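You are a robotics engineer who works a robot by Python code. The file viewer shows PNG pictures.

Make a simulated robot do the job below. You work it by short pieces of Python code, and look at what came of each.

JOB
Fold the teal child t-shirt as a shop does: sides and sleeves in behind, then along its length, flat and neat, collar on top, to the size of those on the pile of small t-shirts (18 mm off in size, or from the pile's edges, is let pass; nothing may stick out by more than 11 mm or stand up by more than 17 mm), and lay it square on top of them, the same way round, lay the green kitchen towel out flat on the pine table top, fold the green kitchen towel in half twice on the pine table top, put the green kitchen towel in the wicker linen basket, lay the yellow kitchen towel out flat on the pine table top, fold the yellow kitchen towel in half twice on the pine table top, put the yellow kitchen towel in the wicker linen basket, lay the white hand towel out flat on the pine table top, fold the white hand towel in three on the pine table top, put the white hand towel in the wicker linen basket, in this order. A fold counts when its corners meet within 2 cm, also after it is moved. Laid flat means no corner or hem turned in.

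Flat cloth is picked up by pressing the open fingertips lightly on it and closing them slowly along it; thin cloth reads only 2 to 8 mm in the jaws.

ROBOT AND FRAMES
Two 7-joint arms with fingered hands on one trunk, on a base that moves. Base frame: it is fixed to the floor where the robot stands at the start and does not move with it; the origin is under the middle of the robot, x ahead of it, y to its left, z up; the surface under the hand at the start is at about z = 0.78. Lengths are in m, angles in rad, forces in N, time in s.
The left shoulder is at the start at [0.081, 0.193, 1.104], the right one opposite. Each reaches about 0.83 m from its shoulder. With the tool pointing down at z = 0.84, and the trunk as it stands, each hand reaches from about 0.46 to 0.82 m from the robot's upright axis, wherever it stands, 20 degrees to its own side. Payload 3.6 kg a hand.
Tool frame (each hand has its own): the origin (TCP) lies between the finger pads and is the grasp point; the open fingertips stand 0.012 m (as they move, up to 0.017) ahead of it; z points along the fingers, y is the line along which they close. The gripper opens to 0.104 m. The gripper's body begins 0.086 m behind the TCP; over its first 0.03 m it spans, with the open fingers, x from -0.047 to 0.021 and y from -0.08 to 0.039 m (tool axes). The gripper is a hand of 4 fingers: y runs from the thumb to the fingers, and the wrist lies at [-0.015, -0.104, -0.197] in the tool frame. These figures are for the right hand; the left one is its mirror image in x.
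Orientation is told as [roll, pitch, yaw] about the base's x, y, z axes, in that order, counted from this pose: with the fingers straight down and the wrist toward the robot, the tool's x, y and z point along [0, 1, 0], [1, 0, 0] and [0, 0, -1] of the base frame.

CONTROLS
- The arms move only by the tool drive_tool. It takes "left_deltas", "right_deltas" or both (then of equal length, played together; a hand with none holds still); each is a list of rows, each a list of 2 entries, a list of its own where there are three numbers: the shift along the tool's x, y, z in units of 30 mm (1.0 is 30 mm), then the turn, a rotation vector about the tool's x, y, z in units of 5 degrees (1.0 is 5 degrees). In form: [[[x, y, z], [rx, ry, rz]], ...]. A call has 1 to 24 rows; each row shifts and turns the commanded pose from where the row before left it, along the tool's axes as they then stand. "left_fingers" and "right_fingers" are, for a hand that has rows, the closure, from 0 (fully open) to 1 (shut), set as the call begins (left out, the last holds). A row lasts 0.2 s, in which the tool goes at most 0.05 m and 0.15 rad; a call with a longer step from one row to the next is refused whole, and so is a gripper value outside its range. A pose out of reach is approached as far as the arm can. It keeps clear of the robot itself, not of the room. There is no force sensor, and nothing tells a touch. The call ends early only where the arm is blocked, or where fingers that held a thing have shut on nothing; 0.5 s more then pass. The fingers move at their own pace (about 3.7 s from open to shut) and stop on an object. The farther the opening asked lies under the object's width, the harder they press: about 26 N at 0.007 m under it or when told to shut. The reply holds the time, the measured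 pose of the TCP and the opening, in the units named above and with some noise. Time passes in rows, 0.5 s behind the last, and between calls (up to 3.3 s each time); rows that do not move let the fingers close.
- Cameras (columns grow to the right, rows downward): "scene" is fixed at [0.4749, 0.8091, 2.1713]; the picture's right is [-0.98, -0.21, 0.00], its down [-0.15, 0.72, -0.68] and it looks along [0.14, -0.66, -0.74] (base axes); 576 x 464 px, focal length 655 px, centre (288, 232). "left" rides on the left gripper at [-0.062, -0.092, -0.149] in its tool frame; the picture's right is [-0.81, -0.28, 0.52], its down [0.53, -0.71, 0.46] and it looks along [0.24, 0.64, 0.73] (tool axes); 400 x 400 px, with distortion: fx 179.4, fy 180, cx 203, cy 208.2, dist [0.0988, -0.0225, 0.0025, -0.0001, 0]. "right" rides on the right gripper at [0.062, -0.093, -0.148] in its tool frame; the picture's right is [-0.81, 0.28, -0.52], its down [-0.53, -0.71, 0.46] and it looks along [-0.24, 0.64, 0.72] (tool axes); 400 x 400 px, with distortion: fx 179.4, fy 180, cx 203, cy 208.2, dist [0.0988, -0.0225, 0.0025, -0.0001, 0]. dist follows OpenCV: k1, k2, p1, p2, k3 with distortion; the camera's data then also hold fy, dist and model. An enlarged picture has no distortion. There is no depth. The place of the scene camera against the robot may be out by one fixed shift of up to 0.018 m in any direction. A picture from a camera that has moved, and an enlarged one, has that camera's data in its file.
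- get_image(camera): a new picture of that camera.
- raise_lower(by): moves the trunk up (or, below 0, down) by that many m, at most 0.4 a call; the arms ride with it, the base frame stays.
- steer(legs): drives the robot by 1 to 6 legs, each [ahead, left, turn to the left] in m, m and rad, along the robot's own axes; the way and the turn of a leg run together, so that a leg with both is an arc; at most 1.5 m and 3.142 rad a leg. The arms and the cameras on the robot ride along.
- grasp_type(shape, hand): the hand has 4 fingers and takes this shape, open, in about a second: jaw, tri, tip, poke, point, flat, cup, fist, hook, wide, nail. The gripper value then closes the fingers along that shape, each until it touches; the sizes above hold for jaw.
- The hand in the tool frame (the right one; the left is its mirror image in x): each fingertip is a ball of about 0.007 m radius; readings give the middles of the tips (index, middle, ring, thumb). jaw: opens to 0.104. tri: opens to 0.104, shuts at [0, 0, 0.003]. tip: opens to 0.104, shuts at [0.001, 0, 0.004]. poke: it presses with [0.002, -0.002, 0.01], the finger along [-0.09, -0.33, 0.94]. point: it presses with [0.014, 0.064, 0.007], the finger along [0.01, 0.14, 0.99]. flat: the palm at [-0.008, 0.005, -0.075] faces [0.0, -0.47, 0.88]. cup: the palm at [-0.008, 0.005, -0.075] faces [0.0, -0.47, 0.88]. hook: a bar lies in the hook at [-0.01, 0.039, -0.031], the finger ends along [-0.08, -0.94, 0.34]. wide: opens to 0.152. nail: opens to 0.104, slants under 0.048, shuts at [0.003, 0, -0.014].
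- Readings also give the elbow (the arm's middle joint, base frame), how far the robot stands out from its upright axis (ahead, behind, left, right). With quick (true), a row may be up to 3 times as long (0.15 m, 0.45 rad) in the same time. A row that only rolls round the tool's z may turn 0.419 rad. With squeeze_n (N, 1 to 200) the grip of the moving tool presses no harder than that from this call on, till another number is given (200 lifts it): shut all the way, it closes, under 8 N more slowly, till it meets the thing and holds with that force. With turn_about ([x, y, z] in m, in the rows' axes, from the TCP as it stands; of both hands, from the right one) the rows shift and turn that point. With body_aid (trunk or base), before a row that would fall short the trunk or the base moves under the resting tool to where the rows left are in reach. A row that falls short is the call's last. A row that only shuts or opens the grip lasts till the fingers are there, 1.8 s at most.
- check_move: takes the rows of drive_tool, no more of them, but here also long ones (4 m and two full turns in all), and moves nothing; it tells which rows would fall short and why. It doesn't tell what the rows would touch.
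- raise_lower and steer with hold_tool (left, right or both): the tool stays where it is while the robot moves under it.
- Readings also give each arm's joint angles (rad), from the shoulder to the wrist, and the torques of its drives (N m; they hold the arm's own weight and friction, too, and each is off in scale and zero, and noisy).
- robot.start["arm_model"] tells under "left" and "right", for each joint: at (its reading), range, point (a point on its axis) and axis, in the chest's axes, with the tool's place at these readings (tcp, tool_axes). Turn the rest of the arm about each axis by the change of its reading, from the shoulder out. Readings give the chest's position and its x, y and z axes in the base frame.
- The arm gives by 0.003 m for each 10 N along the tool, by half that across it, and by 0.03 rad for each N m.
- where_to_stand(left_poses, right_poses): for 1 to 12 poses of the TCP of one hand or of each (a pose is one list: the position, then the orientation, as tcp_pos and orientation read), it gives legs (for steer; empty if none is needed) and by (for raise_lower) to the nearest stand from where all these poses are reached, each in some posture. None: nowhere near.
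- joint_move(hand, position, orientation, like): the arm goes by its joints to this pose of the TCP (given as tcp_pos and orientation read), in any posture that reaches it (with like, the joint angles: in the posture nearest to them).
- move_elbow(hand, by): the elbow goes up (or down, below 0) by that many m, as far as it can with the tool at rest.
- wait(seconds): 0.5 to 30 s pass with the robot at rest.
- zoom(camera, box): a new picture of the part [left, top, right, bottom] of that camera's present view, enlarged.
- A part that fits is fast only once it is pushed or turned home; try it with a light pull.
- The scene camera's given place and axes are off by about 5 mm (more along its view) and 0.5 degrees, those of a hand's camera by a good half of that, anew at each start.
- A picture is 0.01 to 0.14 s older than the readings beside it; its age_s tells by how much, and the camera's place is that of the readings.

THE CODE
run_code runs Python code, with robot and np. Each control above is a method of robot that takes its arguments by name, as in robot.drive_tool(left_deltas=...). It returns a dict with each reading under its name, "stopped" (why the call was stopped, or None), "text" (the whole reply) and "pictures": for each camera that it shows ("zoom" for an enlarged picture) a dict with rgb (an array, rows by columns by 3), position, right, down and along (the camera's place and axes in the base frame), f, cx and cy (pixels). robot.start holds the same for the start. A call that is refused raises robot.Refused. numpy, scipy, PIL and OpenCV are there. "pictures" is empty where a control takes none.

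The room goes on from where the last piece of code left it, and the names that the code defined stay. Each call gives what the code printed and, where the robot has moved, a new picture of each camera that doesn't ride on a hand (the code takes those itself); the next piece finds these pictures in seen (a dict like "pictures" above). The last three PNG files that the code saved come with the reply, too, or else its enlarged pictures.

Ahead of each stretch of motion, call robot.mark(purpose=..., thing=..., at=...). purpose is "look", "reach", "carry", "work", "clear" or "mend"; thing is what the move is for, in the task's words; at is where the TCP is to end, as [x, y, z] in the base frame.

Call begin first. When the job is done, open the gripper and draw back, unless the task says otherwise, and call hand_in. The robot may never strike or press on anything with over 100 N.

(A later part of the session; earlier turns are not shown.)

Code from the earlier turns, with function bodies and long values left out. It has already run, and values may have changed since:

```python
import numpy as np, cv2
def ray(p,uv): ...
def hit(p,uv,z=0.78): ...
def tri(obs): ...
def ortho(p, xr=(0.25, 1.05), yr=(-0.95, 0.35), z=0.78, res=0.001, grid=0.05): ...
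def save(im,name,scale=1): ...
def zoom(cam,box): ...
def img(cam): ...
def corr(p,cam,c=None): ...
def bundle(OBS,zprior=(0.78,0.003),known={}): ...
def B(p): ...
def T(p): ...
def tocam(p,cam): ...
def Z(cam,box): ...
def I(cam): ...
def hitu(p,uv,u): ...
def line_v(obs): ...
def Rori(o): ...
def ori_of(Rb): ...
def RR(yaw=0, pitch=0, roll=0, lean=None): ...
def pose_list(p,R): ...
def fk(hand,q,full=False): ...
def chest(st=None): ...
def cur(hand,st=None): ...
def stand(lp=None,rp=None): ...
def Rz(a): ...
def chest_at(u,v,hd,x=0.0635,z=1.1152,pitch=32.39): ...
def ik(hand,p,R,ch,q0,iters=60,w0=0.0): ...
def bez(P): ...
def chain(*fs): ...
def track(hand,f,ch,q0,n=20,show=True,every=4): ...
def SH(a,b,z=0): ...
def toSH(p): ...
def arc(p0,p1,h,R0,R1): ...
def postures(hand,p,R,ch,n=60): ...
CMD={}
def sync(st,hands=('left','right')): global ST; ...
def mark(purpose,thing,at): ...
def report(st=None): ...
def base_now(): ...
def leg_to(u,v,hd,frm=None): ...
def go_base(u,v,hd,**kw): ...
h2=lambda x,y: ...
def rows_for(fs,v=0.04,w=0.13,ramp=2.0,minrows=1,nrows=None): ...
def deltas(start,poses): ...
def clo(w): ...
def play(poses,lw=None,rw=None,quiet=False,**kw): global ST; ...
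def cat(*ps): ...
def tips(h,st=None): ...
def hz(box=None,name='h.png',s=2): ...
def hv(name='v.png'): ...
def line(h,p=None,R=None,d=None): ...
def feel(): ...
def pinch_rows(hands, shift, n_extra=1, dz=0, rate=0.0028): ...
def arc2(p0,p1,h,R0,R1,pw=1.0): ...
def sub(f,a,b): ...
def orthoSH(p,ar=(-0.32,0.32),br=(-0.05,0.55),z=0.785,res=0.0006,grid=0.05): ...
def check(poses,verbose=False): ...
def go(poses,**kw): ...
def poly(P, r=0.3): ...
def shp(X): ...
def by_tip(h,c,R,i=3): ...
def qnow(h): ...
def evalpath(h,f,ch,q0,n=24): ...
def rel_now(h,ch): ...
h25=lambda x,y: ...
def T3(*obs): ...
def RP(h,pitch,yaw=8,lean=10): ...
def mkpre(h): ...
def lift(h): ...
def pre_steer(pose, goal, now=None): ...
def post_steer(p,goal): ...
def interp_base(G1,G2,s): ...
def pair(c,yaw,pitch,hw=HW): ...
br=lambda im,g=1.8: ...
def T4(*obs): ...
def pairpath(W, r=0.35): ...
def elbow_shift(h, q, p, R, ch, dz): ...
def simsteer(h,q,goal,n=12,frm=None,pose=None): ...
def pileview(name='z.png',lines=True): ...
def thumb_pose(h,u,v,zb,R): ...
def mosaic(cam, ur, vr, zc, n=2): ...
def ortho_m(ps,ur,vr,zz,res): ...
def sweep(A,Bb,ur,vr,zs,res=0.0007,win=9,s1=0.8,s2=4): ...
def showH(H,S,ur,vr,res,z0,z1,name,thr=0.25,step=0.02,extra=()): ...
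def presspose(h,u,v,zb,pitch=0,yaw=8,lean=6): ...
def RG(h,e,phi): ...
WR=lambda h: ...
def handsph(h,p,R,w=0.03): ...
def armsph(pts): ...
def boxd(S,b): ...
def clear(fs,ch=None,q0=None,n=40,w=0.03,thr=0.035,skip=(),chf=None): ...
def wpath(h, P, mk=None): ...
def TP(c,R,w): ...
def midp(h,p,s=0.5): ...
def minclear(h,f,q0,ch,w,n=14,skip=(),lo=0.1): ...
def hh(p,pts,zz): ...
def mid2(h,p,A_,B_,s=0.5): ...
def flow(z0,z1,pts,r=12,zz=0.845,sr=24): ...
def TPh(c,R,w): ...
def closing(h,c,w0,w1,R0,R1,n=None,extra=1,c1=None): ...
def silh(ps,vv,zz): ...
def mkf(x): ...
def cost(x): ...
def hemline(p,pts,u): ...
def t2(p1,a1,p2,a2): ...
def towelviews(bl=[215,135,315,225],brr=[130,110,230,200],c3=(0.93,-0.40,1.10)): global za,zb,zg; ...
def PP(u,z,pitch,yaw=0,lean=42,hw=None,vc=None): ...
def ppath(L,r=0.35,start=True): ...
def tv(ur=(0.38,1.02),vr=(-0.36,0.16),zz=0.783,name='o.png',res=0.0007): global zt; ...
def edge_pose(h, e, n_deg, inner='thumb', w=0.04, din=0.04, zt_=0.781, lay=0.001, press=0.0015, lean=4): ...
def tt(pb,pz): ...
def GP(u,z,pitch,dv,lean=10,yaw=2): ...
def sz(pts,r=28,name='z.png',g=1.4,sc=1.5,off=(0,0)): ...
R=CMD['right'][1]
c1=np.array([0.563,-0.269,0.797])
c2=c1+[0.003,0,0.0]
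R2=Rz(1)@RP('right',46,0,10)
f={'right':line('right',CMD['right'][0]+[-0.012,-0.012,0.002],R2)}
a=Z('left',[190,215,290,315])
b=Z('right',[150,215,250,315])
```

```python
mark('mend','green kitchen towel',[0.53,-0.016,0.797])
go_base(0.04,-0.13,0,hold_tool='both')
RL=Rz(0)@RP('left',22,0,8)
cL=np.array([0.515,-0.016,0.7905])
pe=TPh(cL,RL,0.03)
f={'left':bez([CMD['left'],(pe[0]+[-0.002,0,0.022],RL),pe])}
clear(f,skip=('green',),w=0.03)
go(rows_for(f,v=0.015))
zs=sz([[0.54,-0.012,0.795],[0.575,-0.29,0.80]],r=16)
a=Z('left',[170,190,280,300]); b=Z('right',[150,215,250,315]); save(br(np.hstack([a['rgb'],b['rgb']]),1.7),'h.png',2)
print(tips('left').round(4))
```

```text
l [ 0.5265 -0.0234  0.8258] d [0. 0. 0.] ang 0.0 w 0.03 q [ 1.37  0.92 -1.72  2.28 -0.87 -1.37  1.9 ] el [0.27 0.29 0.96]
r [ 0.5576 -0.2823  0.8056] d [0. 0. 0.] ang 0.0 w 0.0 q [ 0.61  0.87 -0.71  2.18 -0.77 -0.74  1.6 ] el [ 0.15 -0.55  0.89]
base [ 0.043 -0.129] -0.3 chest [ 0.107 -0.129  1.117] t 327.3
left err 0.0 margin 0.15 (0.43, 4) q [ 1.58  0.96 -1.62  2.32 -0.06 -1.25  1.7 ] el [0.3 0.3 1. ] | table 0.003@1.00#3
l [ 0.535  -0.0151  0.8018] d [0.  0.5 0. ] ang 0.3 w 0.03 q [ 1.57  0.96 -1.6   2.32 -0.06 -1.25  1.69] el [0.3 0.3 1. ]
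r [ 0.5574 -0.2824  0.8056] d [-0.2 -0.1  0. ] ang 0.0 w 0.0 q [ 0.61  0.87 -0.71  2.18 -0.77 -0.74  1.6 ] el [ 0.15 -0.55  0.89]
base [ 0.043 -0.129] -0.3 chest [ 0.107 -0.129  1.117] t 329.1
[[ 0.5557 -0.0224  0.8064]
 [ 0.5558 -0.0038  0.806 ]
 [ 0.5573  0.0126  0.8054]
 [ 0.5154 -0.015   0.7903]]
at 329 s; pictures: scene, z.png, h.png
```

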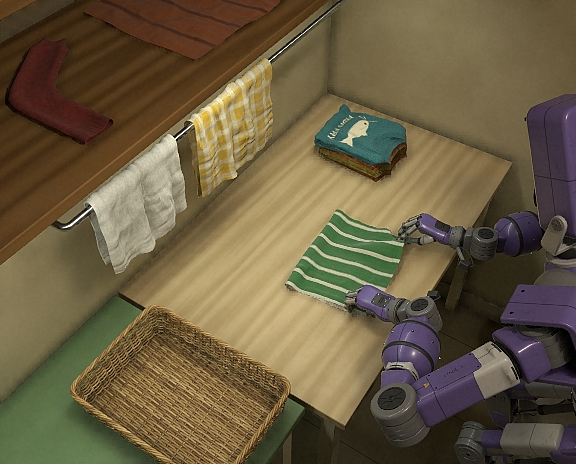

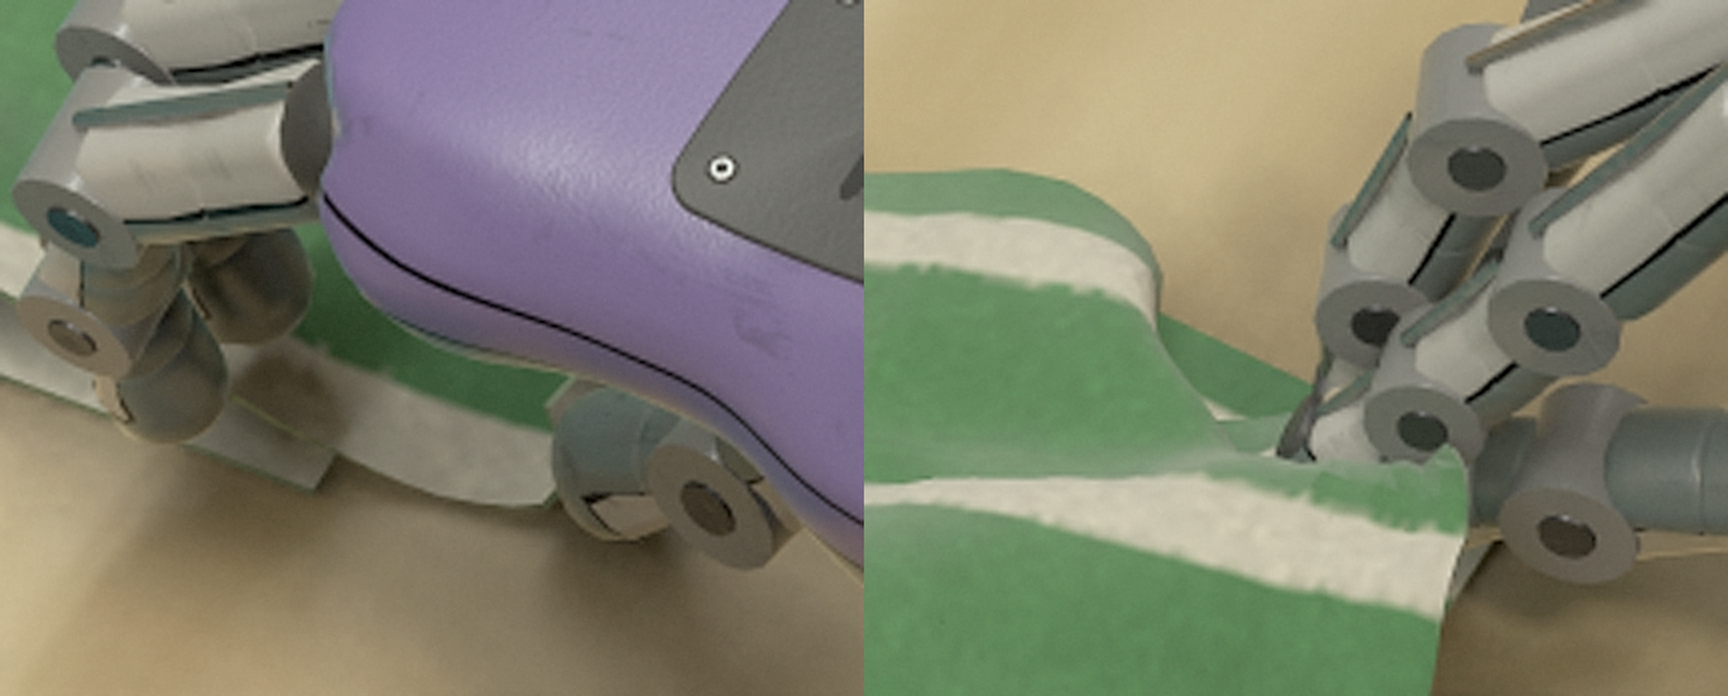

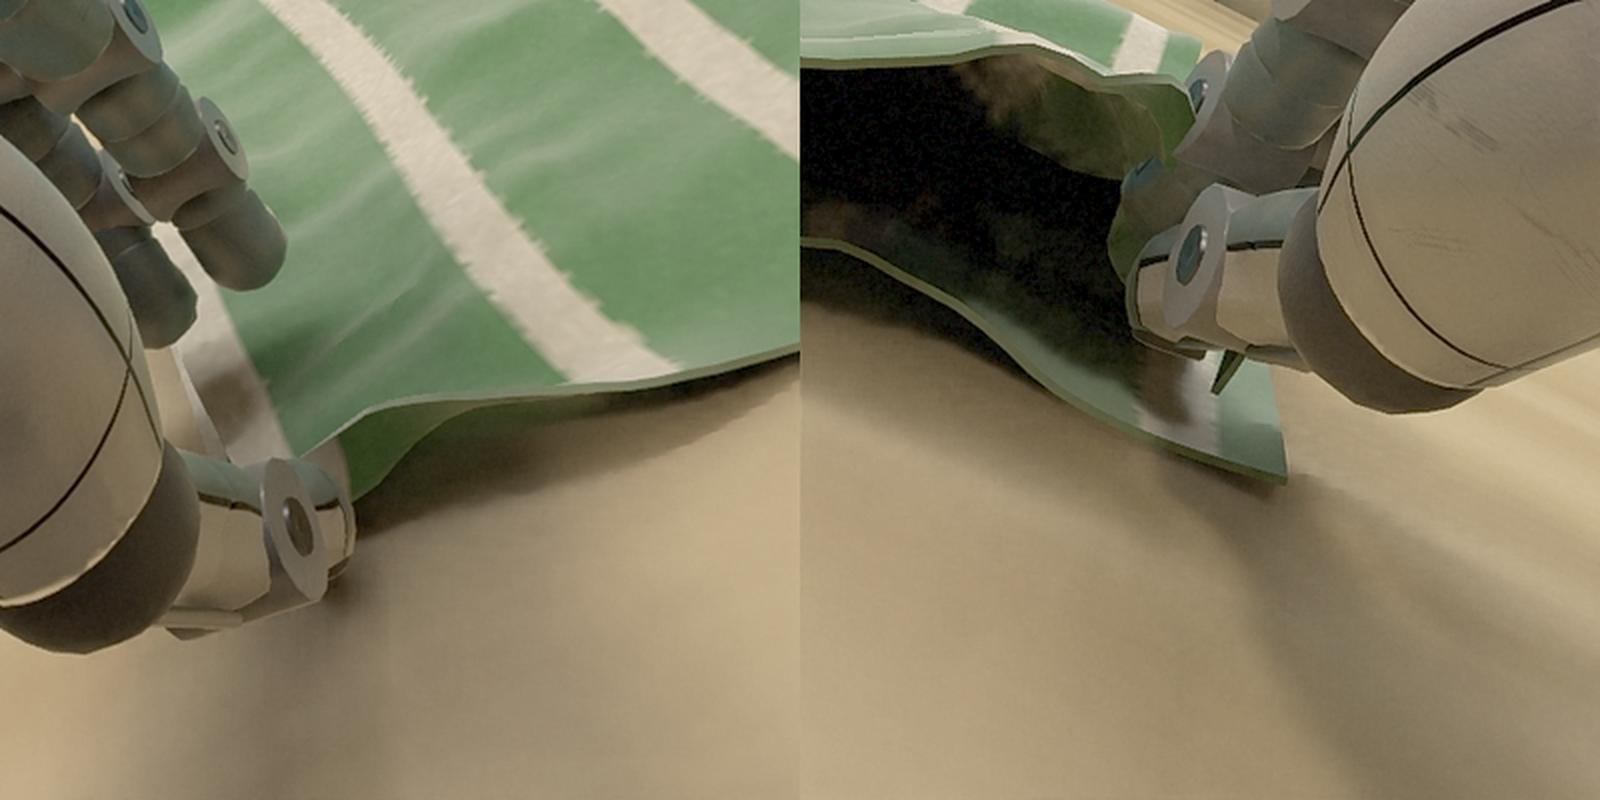

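```python
go({'left':closing('left',cL,0.03,0.0,RL,RL,extra=2,c1=cL+[0.004,-0.002,0.0])},lw=0.0,quiet=True)
feel()
EL=(CMD['left'][0]+[0.028,0.007,0.005],Rz(0)@RP('left',36,0,8)); ER=(CMD['right'][0]+[0.018,0.009,0.0],CMD['right'][1])
f={'left':bez([CMD['left'],(CMD['left'][0]+[0.003,0.001,0.012],RL),EL]),'right':line('right',*ER)}
go(rows_for(f,v=0.01))
zs=sz([[0.555,-0.005,0.795],[0.585,-0.285,0.80]],r=18)
a,b=hz([140,190,290,340]); save(br(np.hstack([a['rgb'],b['rgb']]),1.7),'h.png',2)
tv((0.48,0.86),(-0.38,0.08),0.785,name='t.png',res=0.0005)
```

```text
l tips [[-6.5, 3.4, 3.9], [11.7, 1.2, 4.1], [27.9, -0.8, 0.6], [0.9, -4.9, 4.1]] tq [10.02, 2.75, 4.67, 3.18, -0.57, 0.09, 0.09] tipz [0.7877 0.7844 0.7847 0.7835]
r tips [[6.0, 2.7, 4.5], [-6.7, 1.6, 3.0], [-26.9, 0.1, 0.2], [0.1, -6.7, 3.8]] tq [5.48, 5.52, 3.64, 6.48, -0.61, 0.09, 0.13] tipz [0.7981 0.7968 0.7952 0.7911]
l [ 0.5527 -0.0107  0.8008] d [-0.4 -0.1 -0.4] ang 0.2 w 0.0 q [ 1.47  0.95 -1.65  2.24 -0.47 -1.23  1.82] el [0.28 0.3  0.98]
r [ 0.5747 -0.2735  0.8058] d [-0.8 -0.2  0.2] ang 0.0 w 0.0 q [ 0.67  0.83 -0.73  2.13 -0.72 -0.74  1.55] el [ 0.17 -0.54  0.88]
base [ 0.043 -0.129] -0.3 chest [ 0.107 -0.129  1.117] t 333.5
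at 333 s; pictures: scene, z.png, h.png, t.png
```

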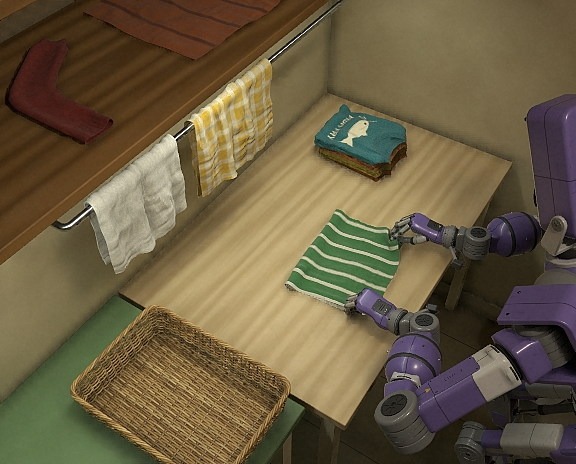

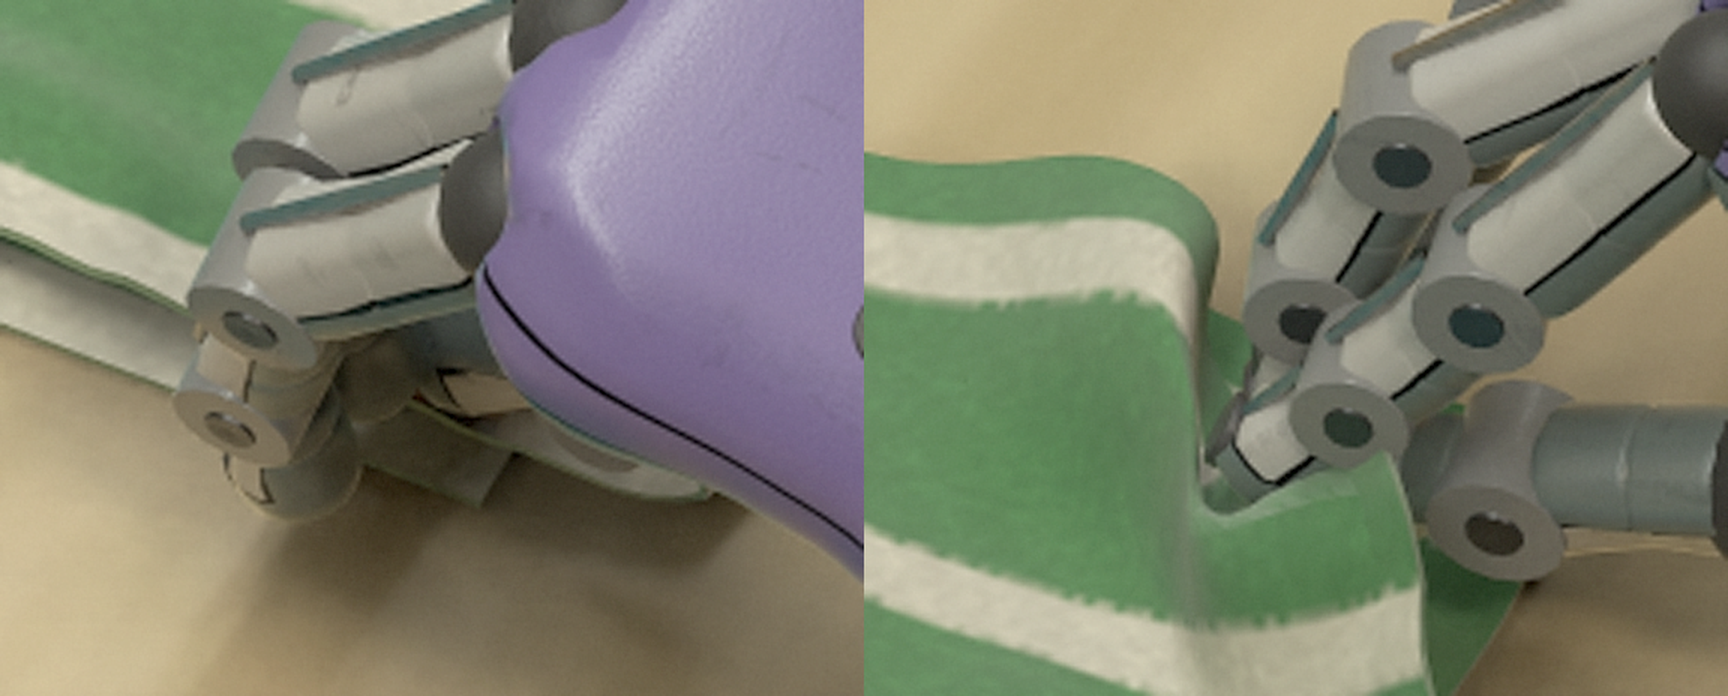

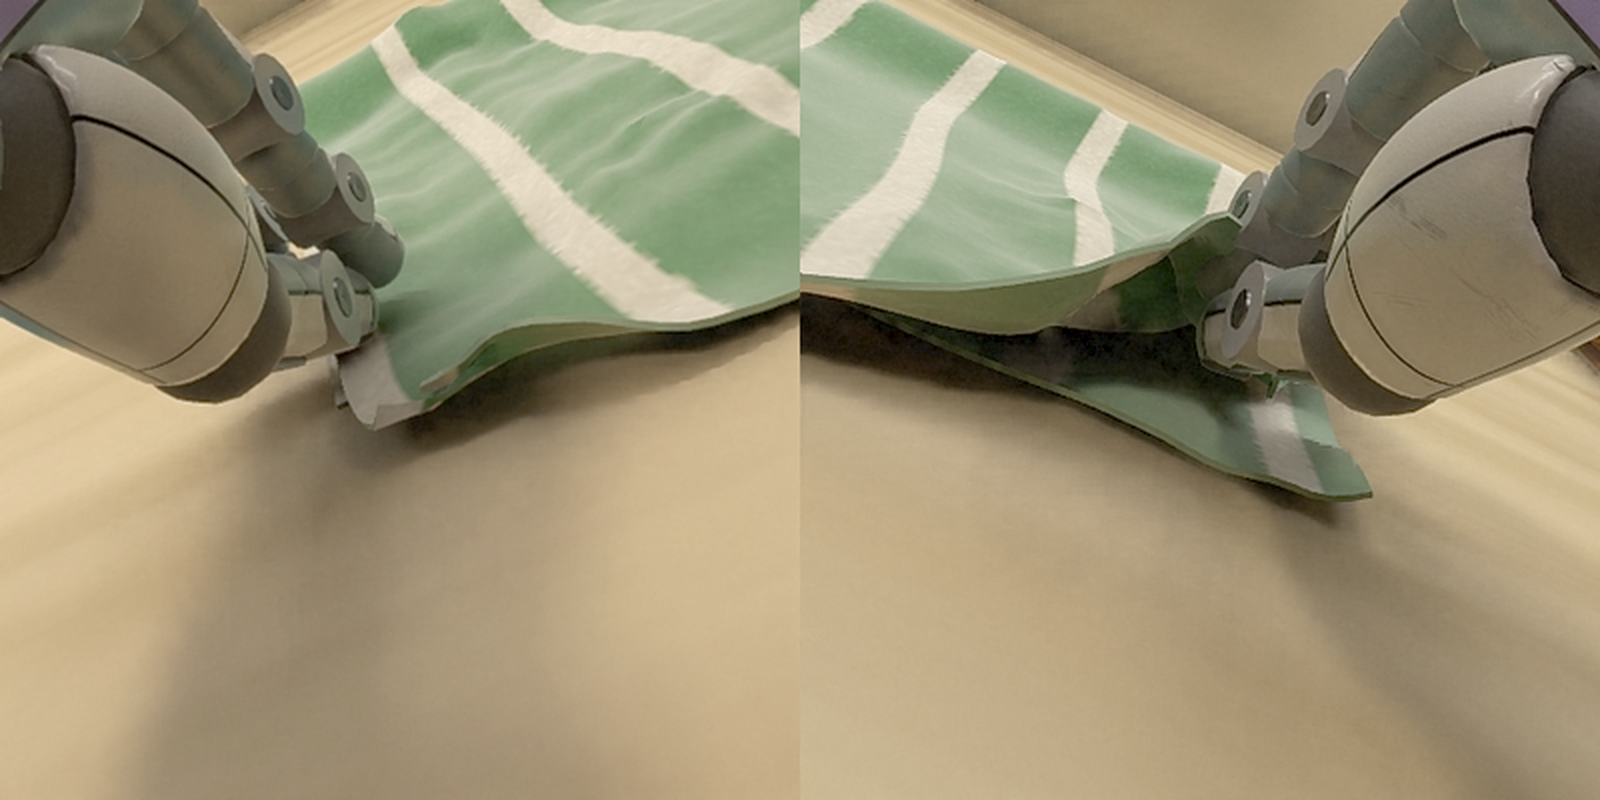

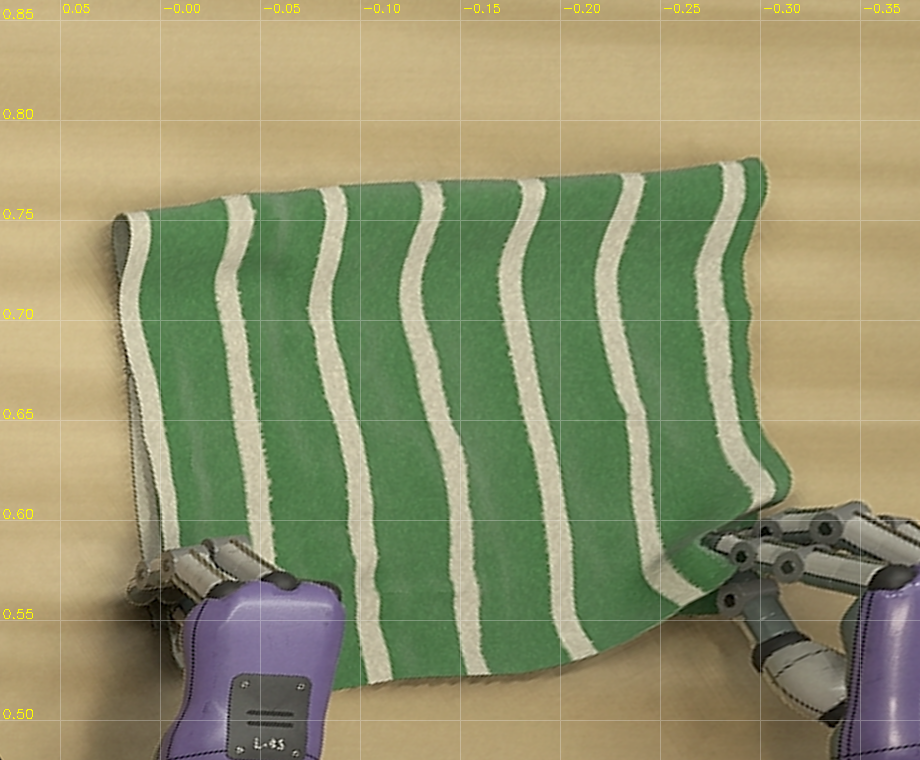

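```python
RL=Rz(0)@RP('left',40,0,8)
cL=np.array([0.497,-0.032,0.7895])
pe=TPh(cL,RL,0.04)
p0=CMD['left'][0]
f={'left':bez([CMD['left'],(p0+[0.004,0,0.04],RL),(pe[0]+[-0.008,0,0.045],RL),pe])}
clear(f,skip=('green',),w=0.04)
go(rows_for(f,v=0.018,minrows=8),lw=0.04)
zs=sz([[0.53,-0.02,0.795]],r=22)
a=Z('left',[170,190,320,340]); save(br(a['rgb'],1.7),'h.png',2)
print(tips('left').round(4))
```

```text
left err 0.0 margin 0.12 (0.7, 4) q [ 1.39  0.9  -1.69  2.33 -0.63 -1.39  1.8 ] el [0.28 0.29 0.96] | table -0.005@0.00#3
l [ 0.5164 -0.032   0.8096] d [ 0.  -0.5 -0. ] ang 0.2 w 0.041 q [ 1.4   0.9  -1.7   2.33 -0.63 -1.39  1.81] el [0.28 0.29 0.96]
r [ 0.5755 -0.2731  0.8055] d [-0.   0.3 -0.1] ang 0.0 w 0.0 q [ 0.67  0.83 -0.73  2.13 -0.72 -0.73  1.54] el [ 0.17 -0.54  0.88]
base [ 0.043 -0.129] -0.3 chest [ 0.107 -0.129  1.116] t 335.4
[[ 0.5383 -0.0378  0.8239]
 [ 0.5409 -0.0208  0.823 ]
 [ 0.54   -0.0037  0.8248]
 [ 0.4972 -0.0319  0.7892]]
at 335 s; pictures: scene, z.png, h.png
```

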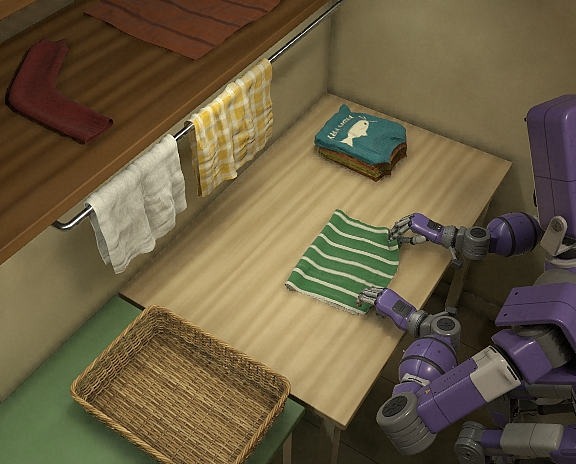

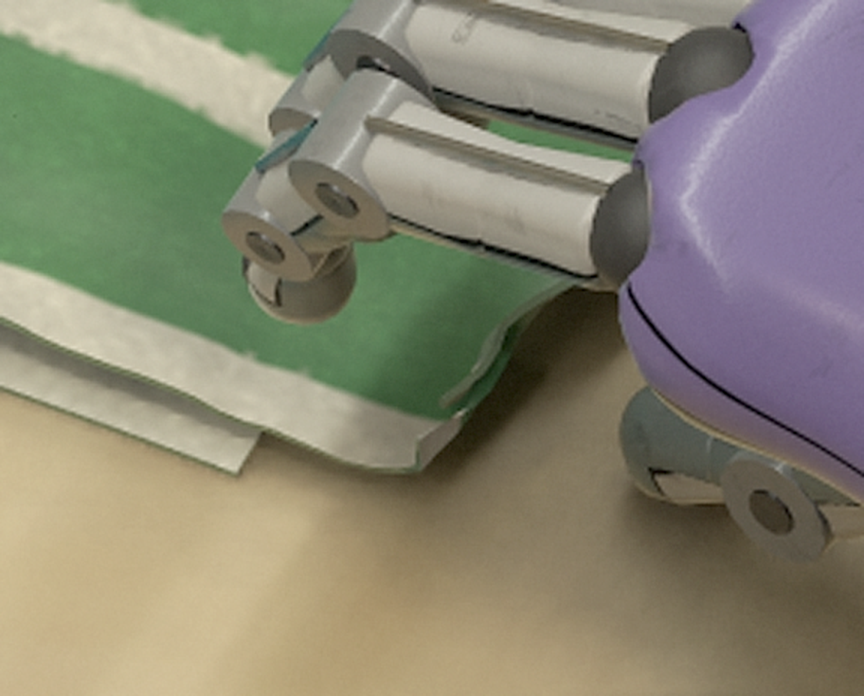

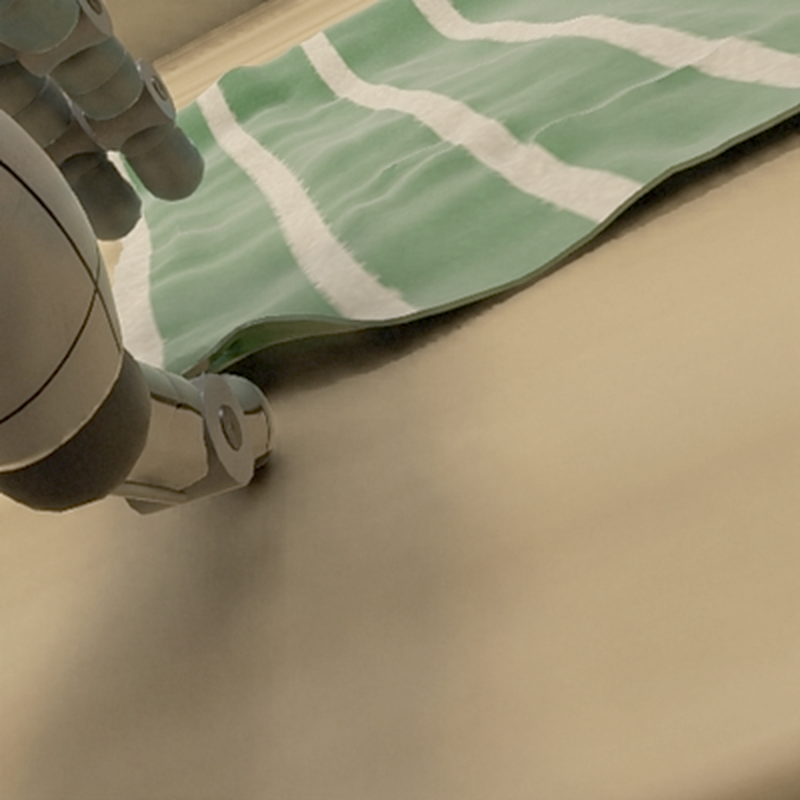

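```python
z=zs[0]
print(T4((a,(262/2,319/2)),(z,(515/1.5,328/1.5))), T4((a,(300/2,317/2)),(z,(545/1.5,298/1.5))))
print(hit(z,np.array([[238,472],[417,470],[420,440]])/1.5,0.785).round(4))
cL2=np.array([0.533,-0.035,0.7893])
go(rows_for({'left':line('left',TPh(cL2,RL,0.04)[0],RL)},v=0.012))
zs=sz([[0.53,-0.02,0.795]],r=22)
a=Z('left',[170,190,320,340]); save(br(a['rgb'],1.7),'h.png',2)
print(tips('left').round(4))
```

```text
(array([ 0.5269, -0.0386,  0.7895]), [[-3.2, 9.0], [1.2, -19.1]]) (array([ 0.5262, -0.0461,  0.7872]), [[-2.7, 7.6], [1.2, -15.9]])
[[ 0.5454  0.0028  0.785 ]
 [ 0.526  -0.0103  0.785 ]
 [ 0.528  -0.0147  0.785 ]]
l [ 0.5526 -0.0345  0.8091] d [ 0.2  0.1 -0.3] ang 0.2 w 0.041 q [ 1.43  0.87 -1.64  2.24 -0.56 -1.31  1.81] el [0.29 0.28 0.96]
r [ 0.5755 -0.2731  0.8054] d [-0.   0.3 -0.2] ang 0.0 w 0.0 q [ 0.67  0.83 -0.73  2.13 -0.72 -0.73  1.54] el [ 0.17 -0.54  0.88]
base [ 0.043 -0.129] -0.3 chest [ 0.107 -0.129  1.116] t 336.9
[[ 0.5745 -0.0402  0.8234]
 [ 0.5771 -0.0232  0.8225]
 [ 0.5761 -0.0061  0.8243]
 [ 0.5334 -0.0343  0.7887]]
at 337 s; pictures: scene, z.png, h.png
```

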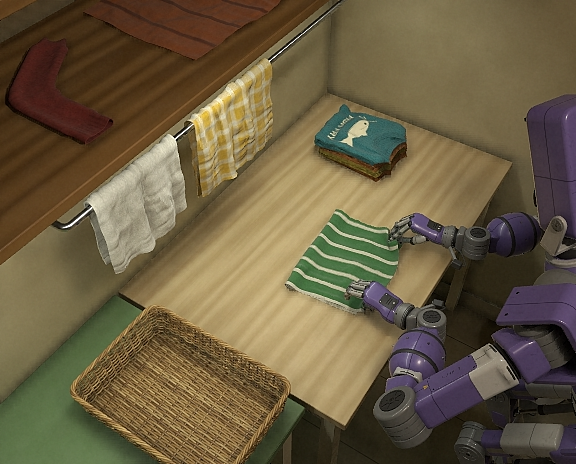

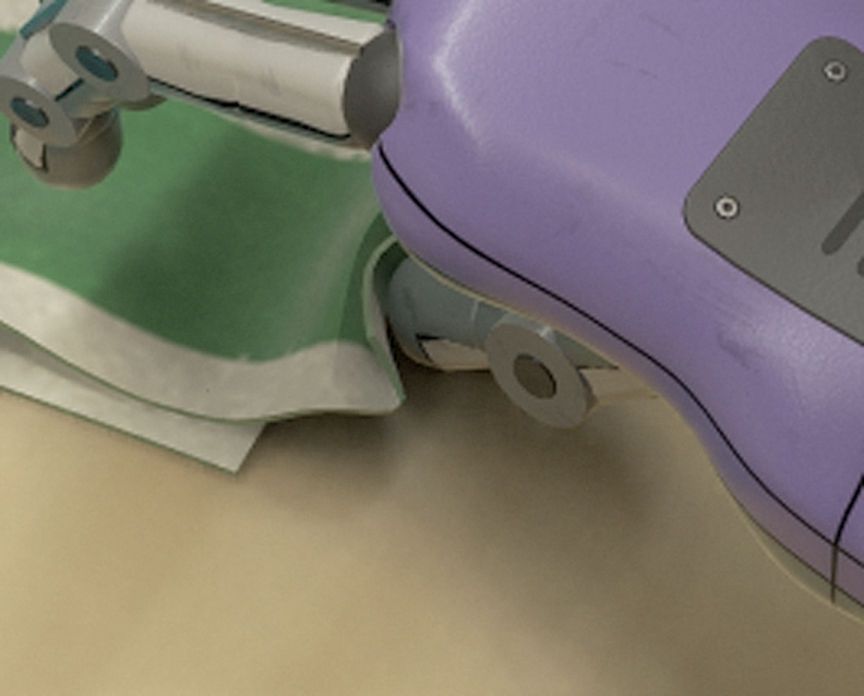

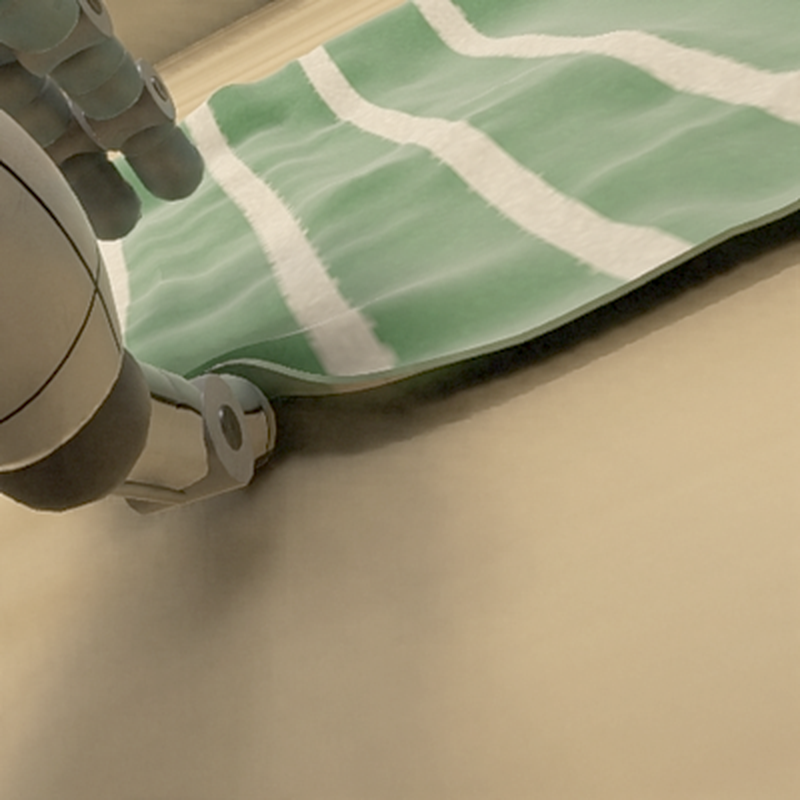

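```python
RL2=Rz(0)@RP('left',26,0,8)
cL3=np.array([0.549,-0.035,0.7915])
go({'left':closing('left',cL2,0.04,0.02,RL,RL2,extra=0,c1=cL3)},lw=0.02,quiet=True)
zs=sz([[0.55,-0.02,0.795]],r=18)
a=Z('left',[170,200,290,320]); save(br(a['rgb'],1.7),'h.png',2)
print(tips('left').round(4))
```

```text
[[ 0.5774 -0.0407  0.806 ]
 [ 0.58   -0.0245  0.8031]
 [ 0.5799 -0.0065  0.8055]
 [ 0.5536 -0.0359  0.7948]]
at 338 s; pictures: scene, z.png, h.png
```

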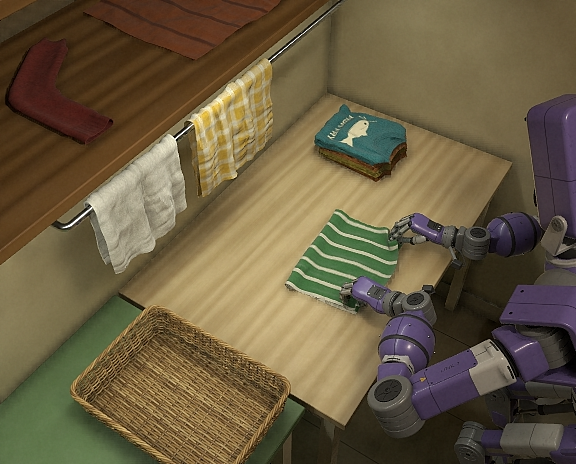

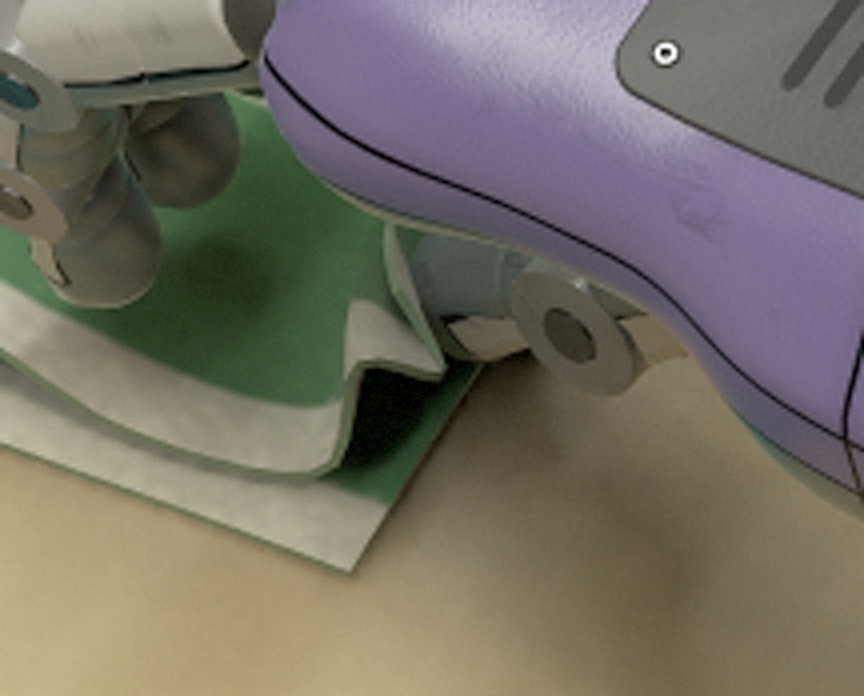

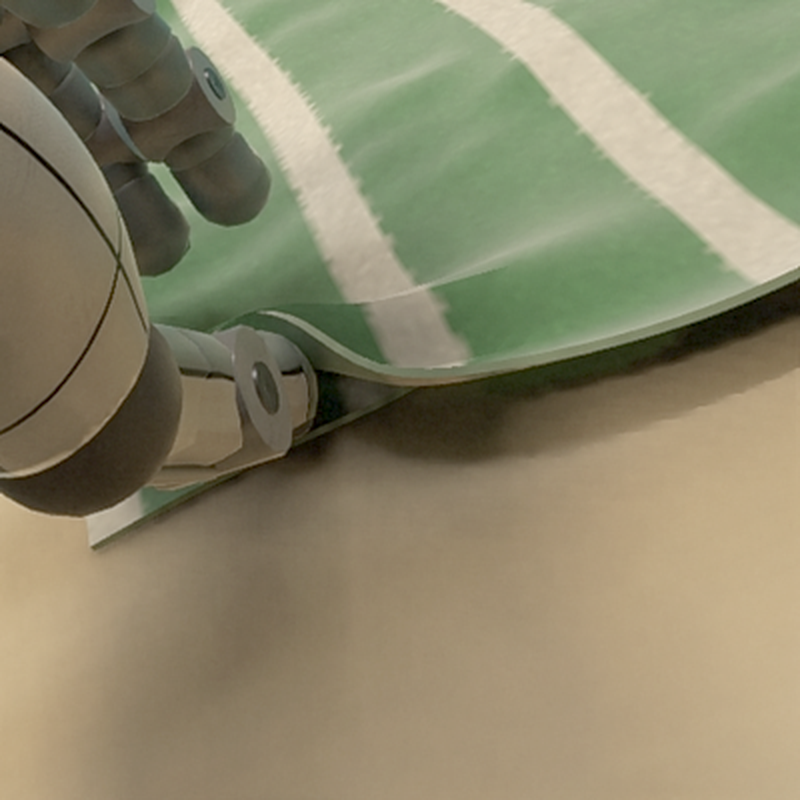

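```python
RL3=Rz(0)@RP('left',16,0,8)
go({'left':closing('left',cL3,0.018,0.0,RL2,RL3,n=3,extra=2,c1=cL3+[0.006,0,0.0005])},lw=0.0,quiet=True)
feel()
zs=sz([[0.55,-0.02,0.795]],r=18)
a=Z('left',[170,200,290,320]); save(br(a['rgb'],1.7),'h.png',2)
print(tips('left').round(4))
```

```text
l tips [[-5.8, 3.1, 4.1], [10.5, 4.2, 4.7], [27.1, -0.1, 0.6], [0.1, -10.6, 4.0]] tq [10.76, 3.03, 4.47, 2.18, -0.11, -0.1, 0.0] tipz [0.7896 0.7872 0.7877 0.7851]
r tips [[7.3, 3.6, 4.3], [-6.7, 1.6, 3.0], [-26.9, 0.1, 0.2], [0.1, -6.7, 3.8]] tq [5.84, 5.1, 3.63, 6.46, -0.56, 0.12, 0.11] tipz [0.799  0.7968 0.7952 0.7911]
[[ 0.5659 -0.0412  0.7966]
 [ 0.5677 -0.0251  0.7942]
 [ 0.563  -0.0081  0.7947]
 [ 0.5529 -0.0354  0.7921]]
at 340 s; pictures: scene, z.png, h.png
```

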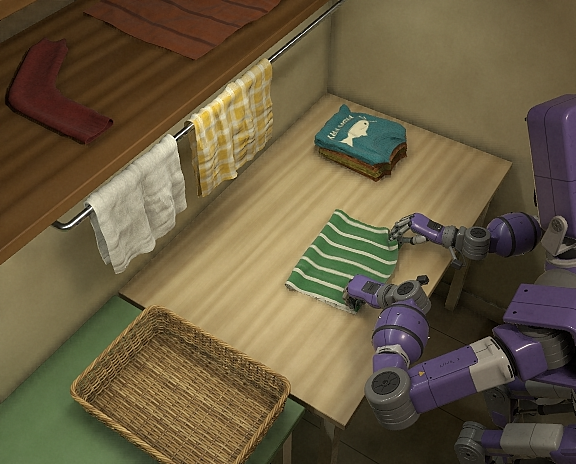

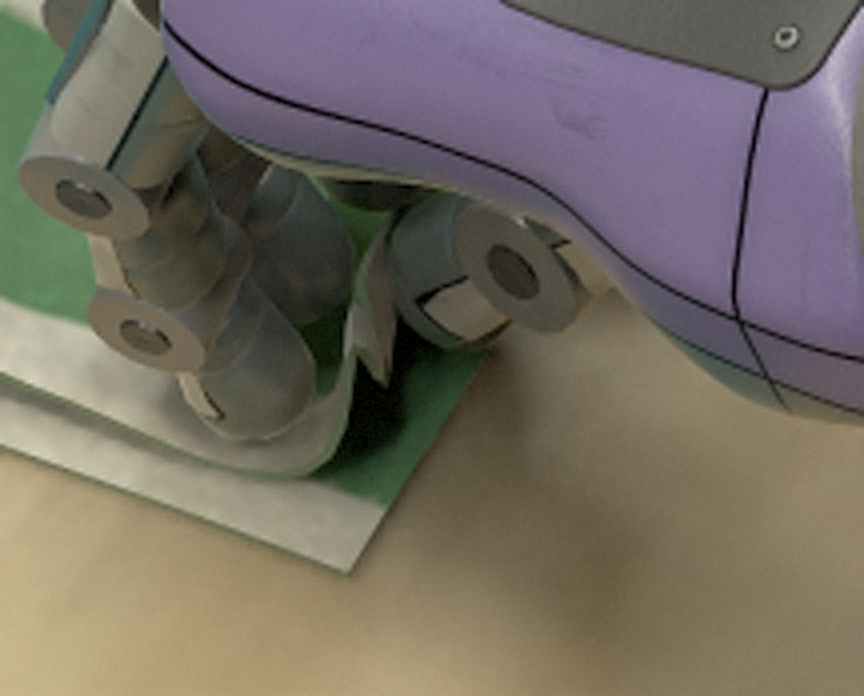

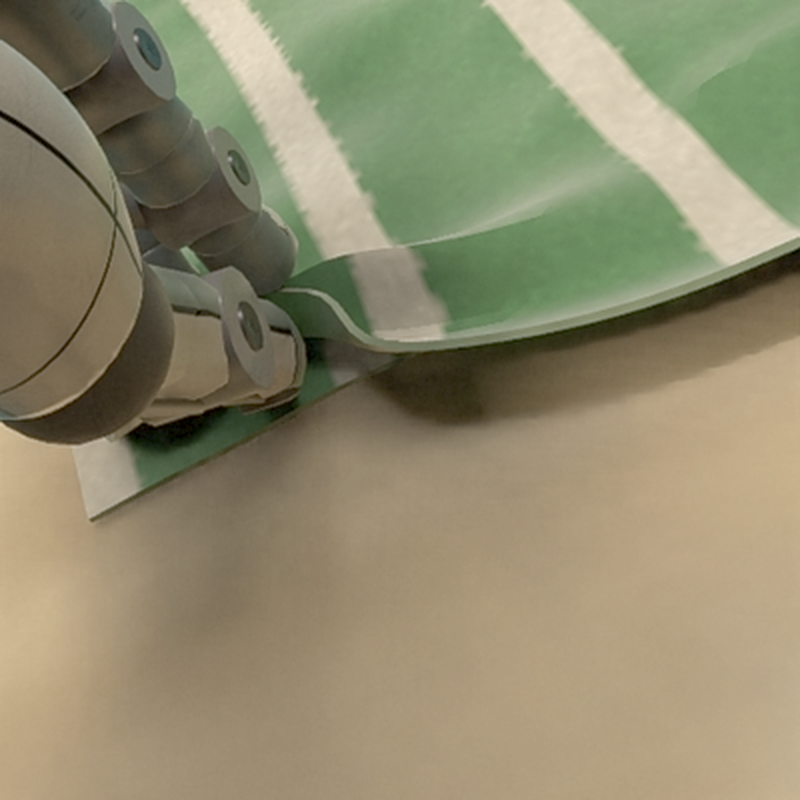

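```python
p,R=CMD['right']; c=p+R@np.array([0,-0.0078,0.003])
rows=closing('right',c,0.0,0.04,R,R,extra=0,c1=c+[-0.004,0,0])
go({'right':rows},rw=0.04,quiet=True)
R2=Rz(0)@RP('right',36,0,8)
go(rows_for({'right':line('right',TPh(np.array([0.520,-0.275,0.797]),R2,0.04)[0],R2)},v=0.016))
zs=sz([[0.58,-0.28,0.795]],r=22)
b=Z('right',[120,170,270,320]); save(br(b['rgb'],1.7),'h.png',2)
print(tips('right').round(4))
```

```text
l [ 0.562  -0.0344  0.7983] d [0.3 0.2 1.3] ang 0.3 w 0.0 q [ 1.64  0.86 -1.57  2.19  0.16 -1.23  1.62] el [0.32 0.28 1.  ]
r [ 0.5412 -0.2751  0.8162] d [0.5 0.3 0.5] ang 0.2 w 0.041 q [ 0.74  0.91 -0.79  2.32 -0.4  -0.99  1.36] el [ 0.18 -0.55  0.9 ]
base [ 0.043 -0.129] -0.3 chest [ 0.107 -0.129  1.117] t 343.8
[[ 0.5638 -0.2694  0.8297]
 [ 0.5663 -0.2858  0.8275]
 [ 0.5666 -0.3033  0.829 ]
 [ 0.52   -0.2751  0.7978]]
at 344 s; pictures: scene, z.png, h.png
```

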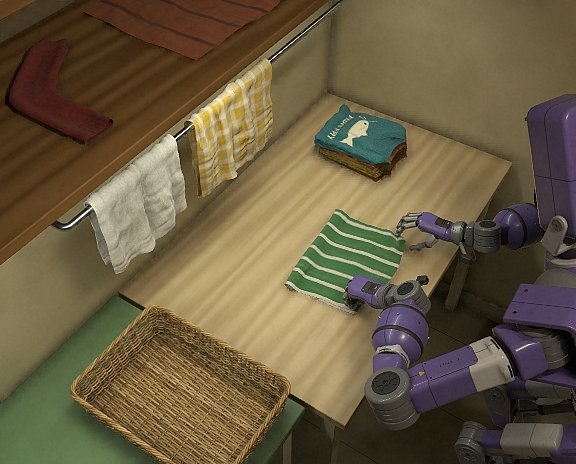

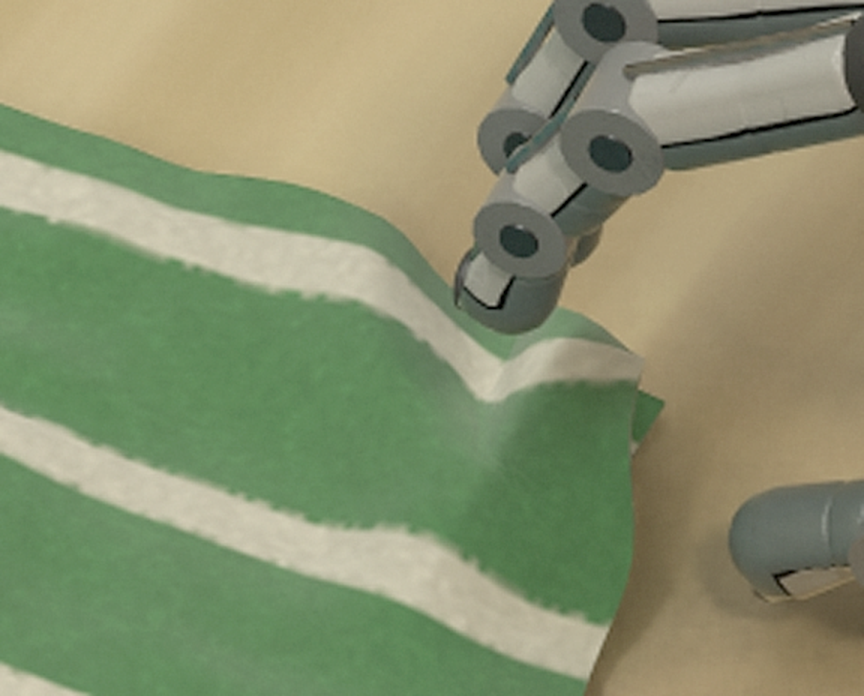

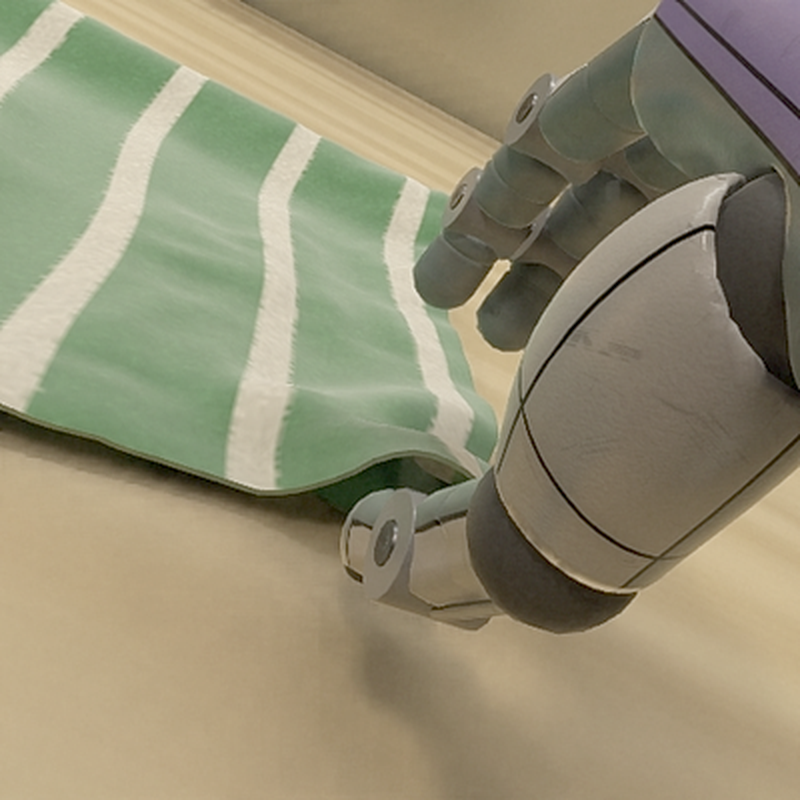

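```python
z=zs[0]
for pb,pz in [((415,455),(632,450)),((415,455),(632,500)),((252,492),(600,655)),((465,468),(638,368))]:
    print(T4((b,(pb[0]/2,pb[1]/2)),(z,(pz[0]/1.5,pz[1]/1.5))))
print(hit(z,np.array([[663,402]])/1.5,0.785).round(4))
tv((0.48,0.86),(-0.38,0.08),0.785,name='t.png',res=0.0005)
```

```text
(array([ 0.5471, -0.2742,  0.8021]), [[-2.6, 0.8], [1.3, -4.8]])
(array([ 0.5443, -0.2711,  0.8009]), [[-11.3, 3.6], [5.7, -20.3]])
(array([ 0.5377, -0.2491,  0.786 ]), [[-0.9, 0.4], [0.1, -1.7]])
(array([ 0.5529, -0.2871,  0.8023]), [[0.7, -0.2], [-0.4, 1.3]])
[[ 0.552  -0.2989  0.785 ]]
at 344 s; pictures: t.png
```

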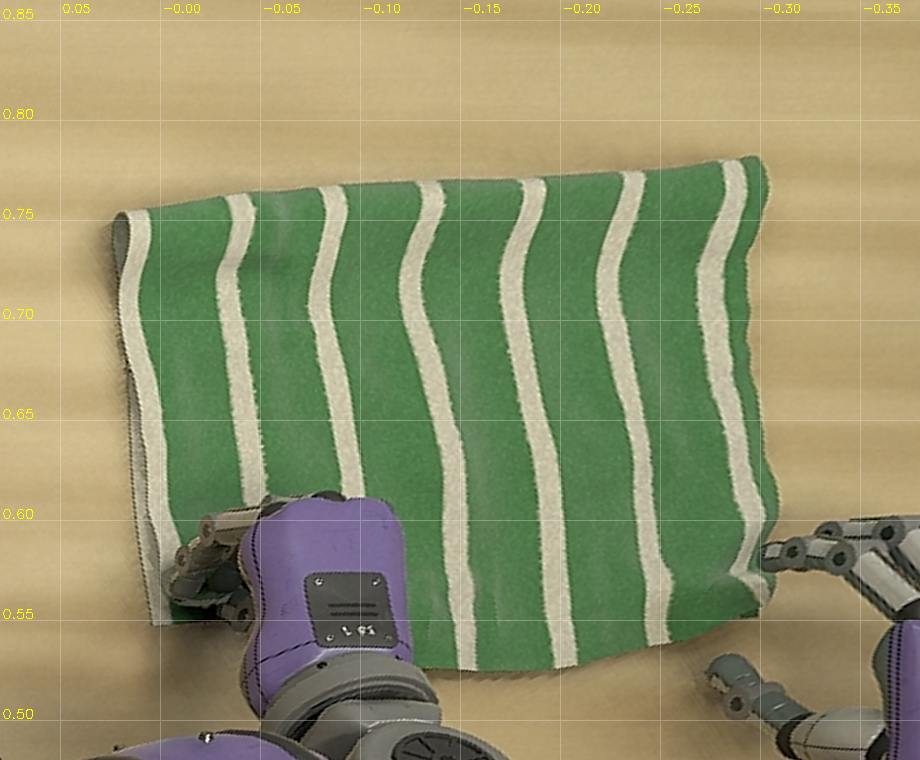

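```python
R2=Rz(0)@RP('right',42,0,8)
c1=np.array([0.560,-0.277,0.7938])
f={'right':bez([CMD['right'],(TPh(np.array([0.535,-0.277,0.7935]),R2,0.04)[0],R2),TPh(c1,R2,0.04)])}
go(rows_for(f,v=0.012),quiet=True)
zs=sz([[0.57,-0.28,0.795]],r=20)
b=Z('right',[120,170,270,320]); save(br(b['rgb'],1.7),'h.png',2)
print(tips('right').round(4))
```

```text
[[ 0.6001 -0.2714  0.831 ]
 [ 0.6028 -0.2879  0.8291]
 [ 0.6029 -0.3054  0.8307]
 [ 0.5598 -0.2772  0.7948]]
at 345 s; pictures: scene, z.png, h.png
```

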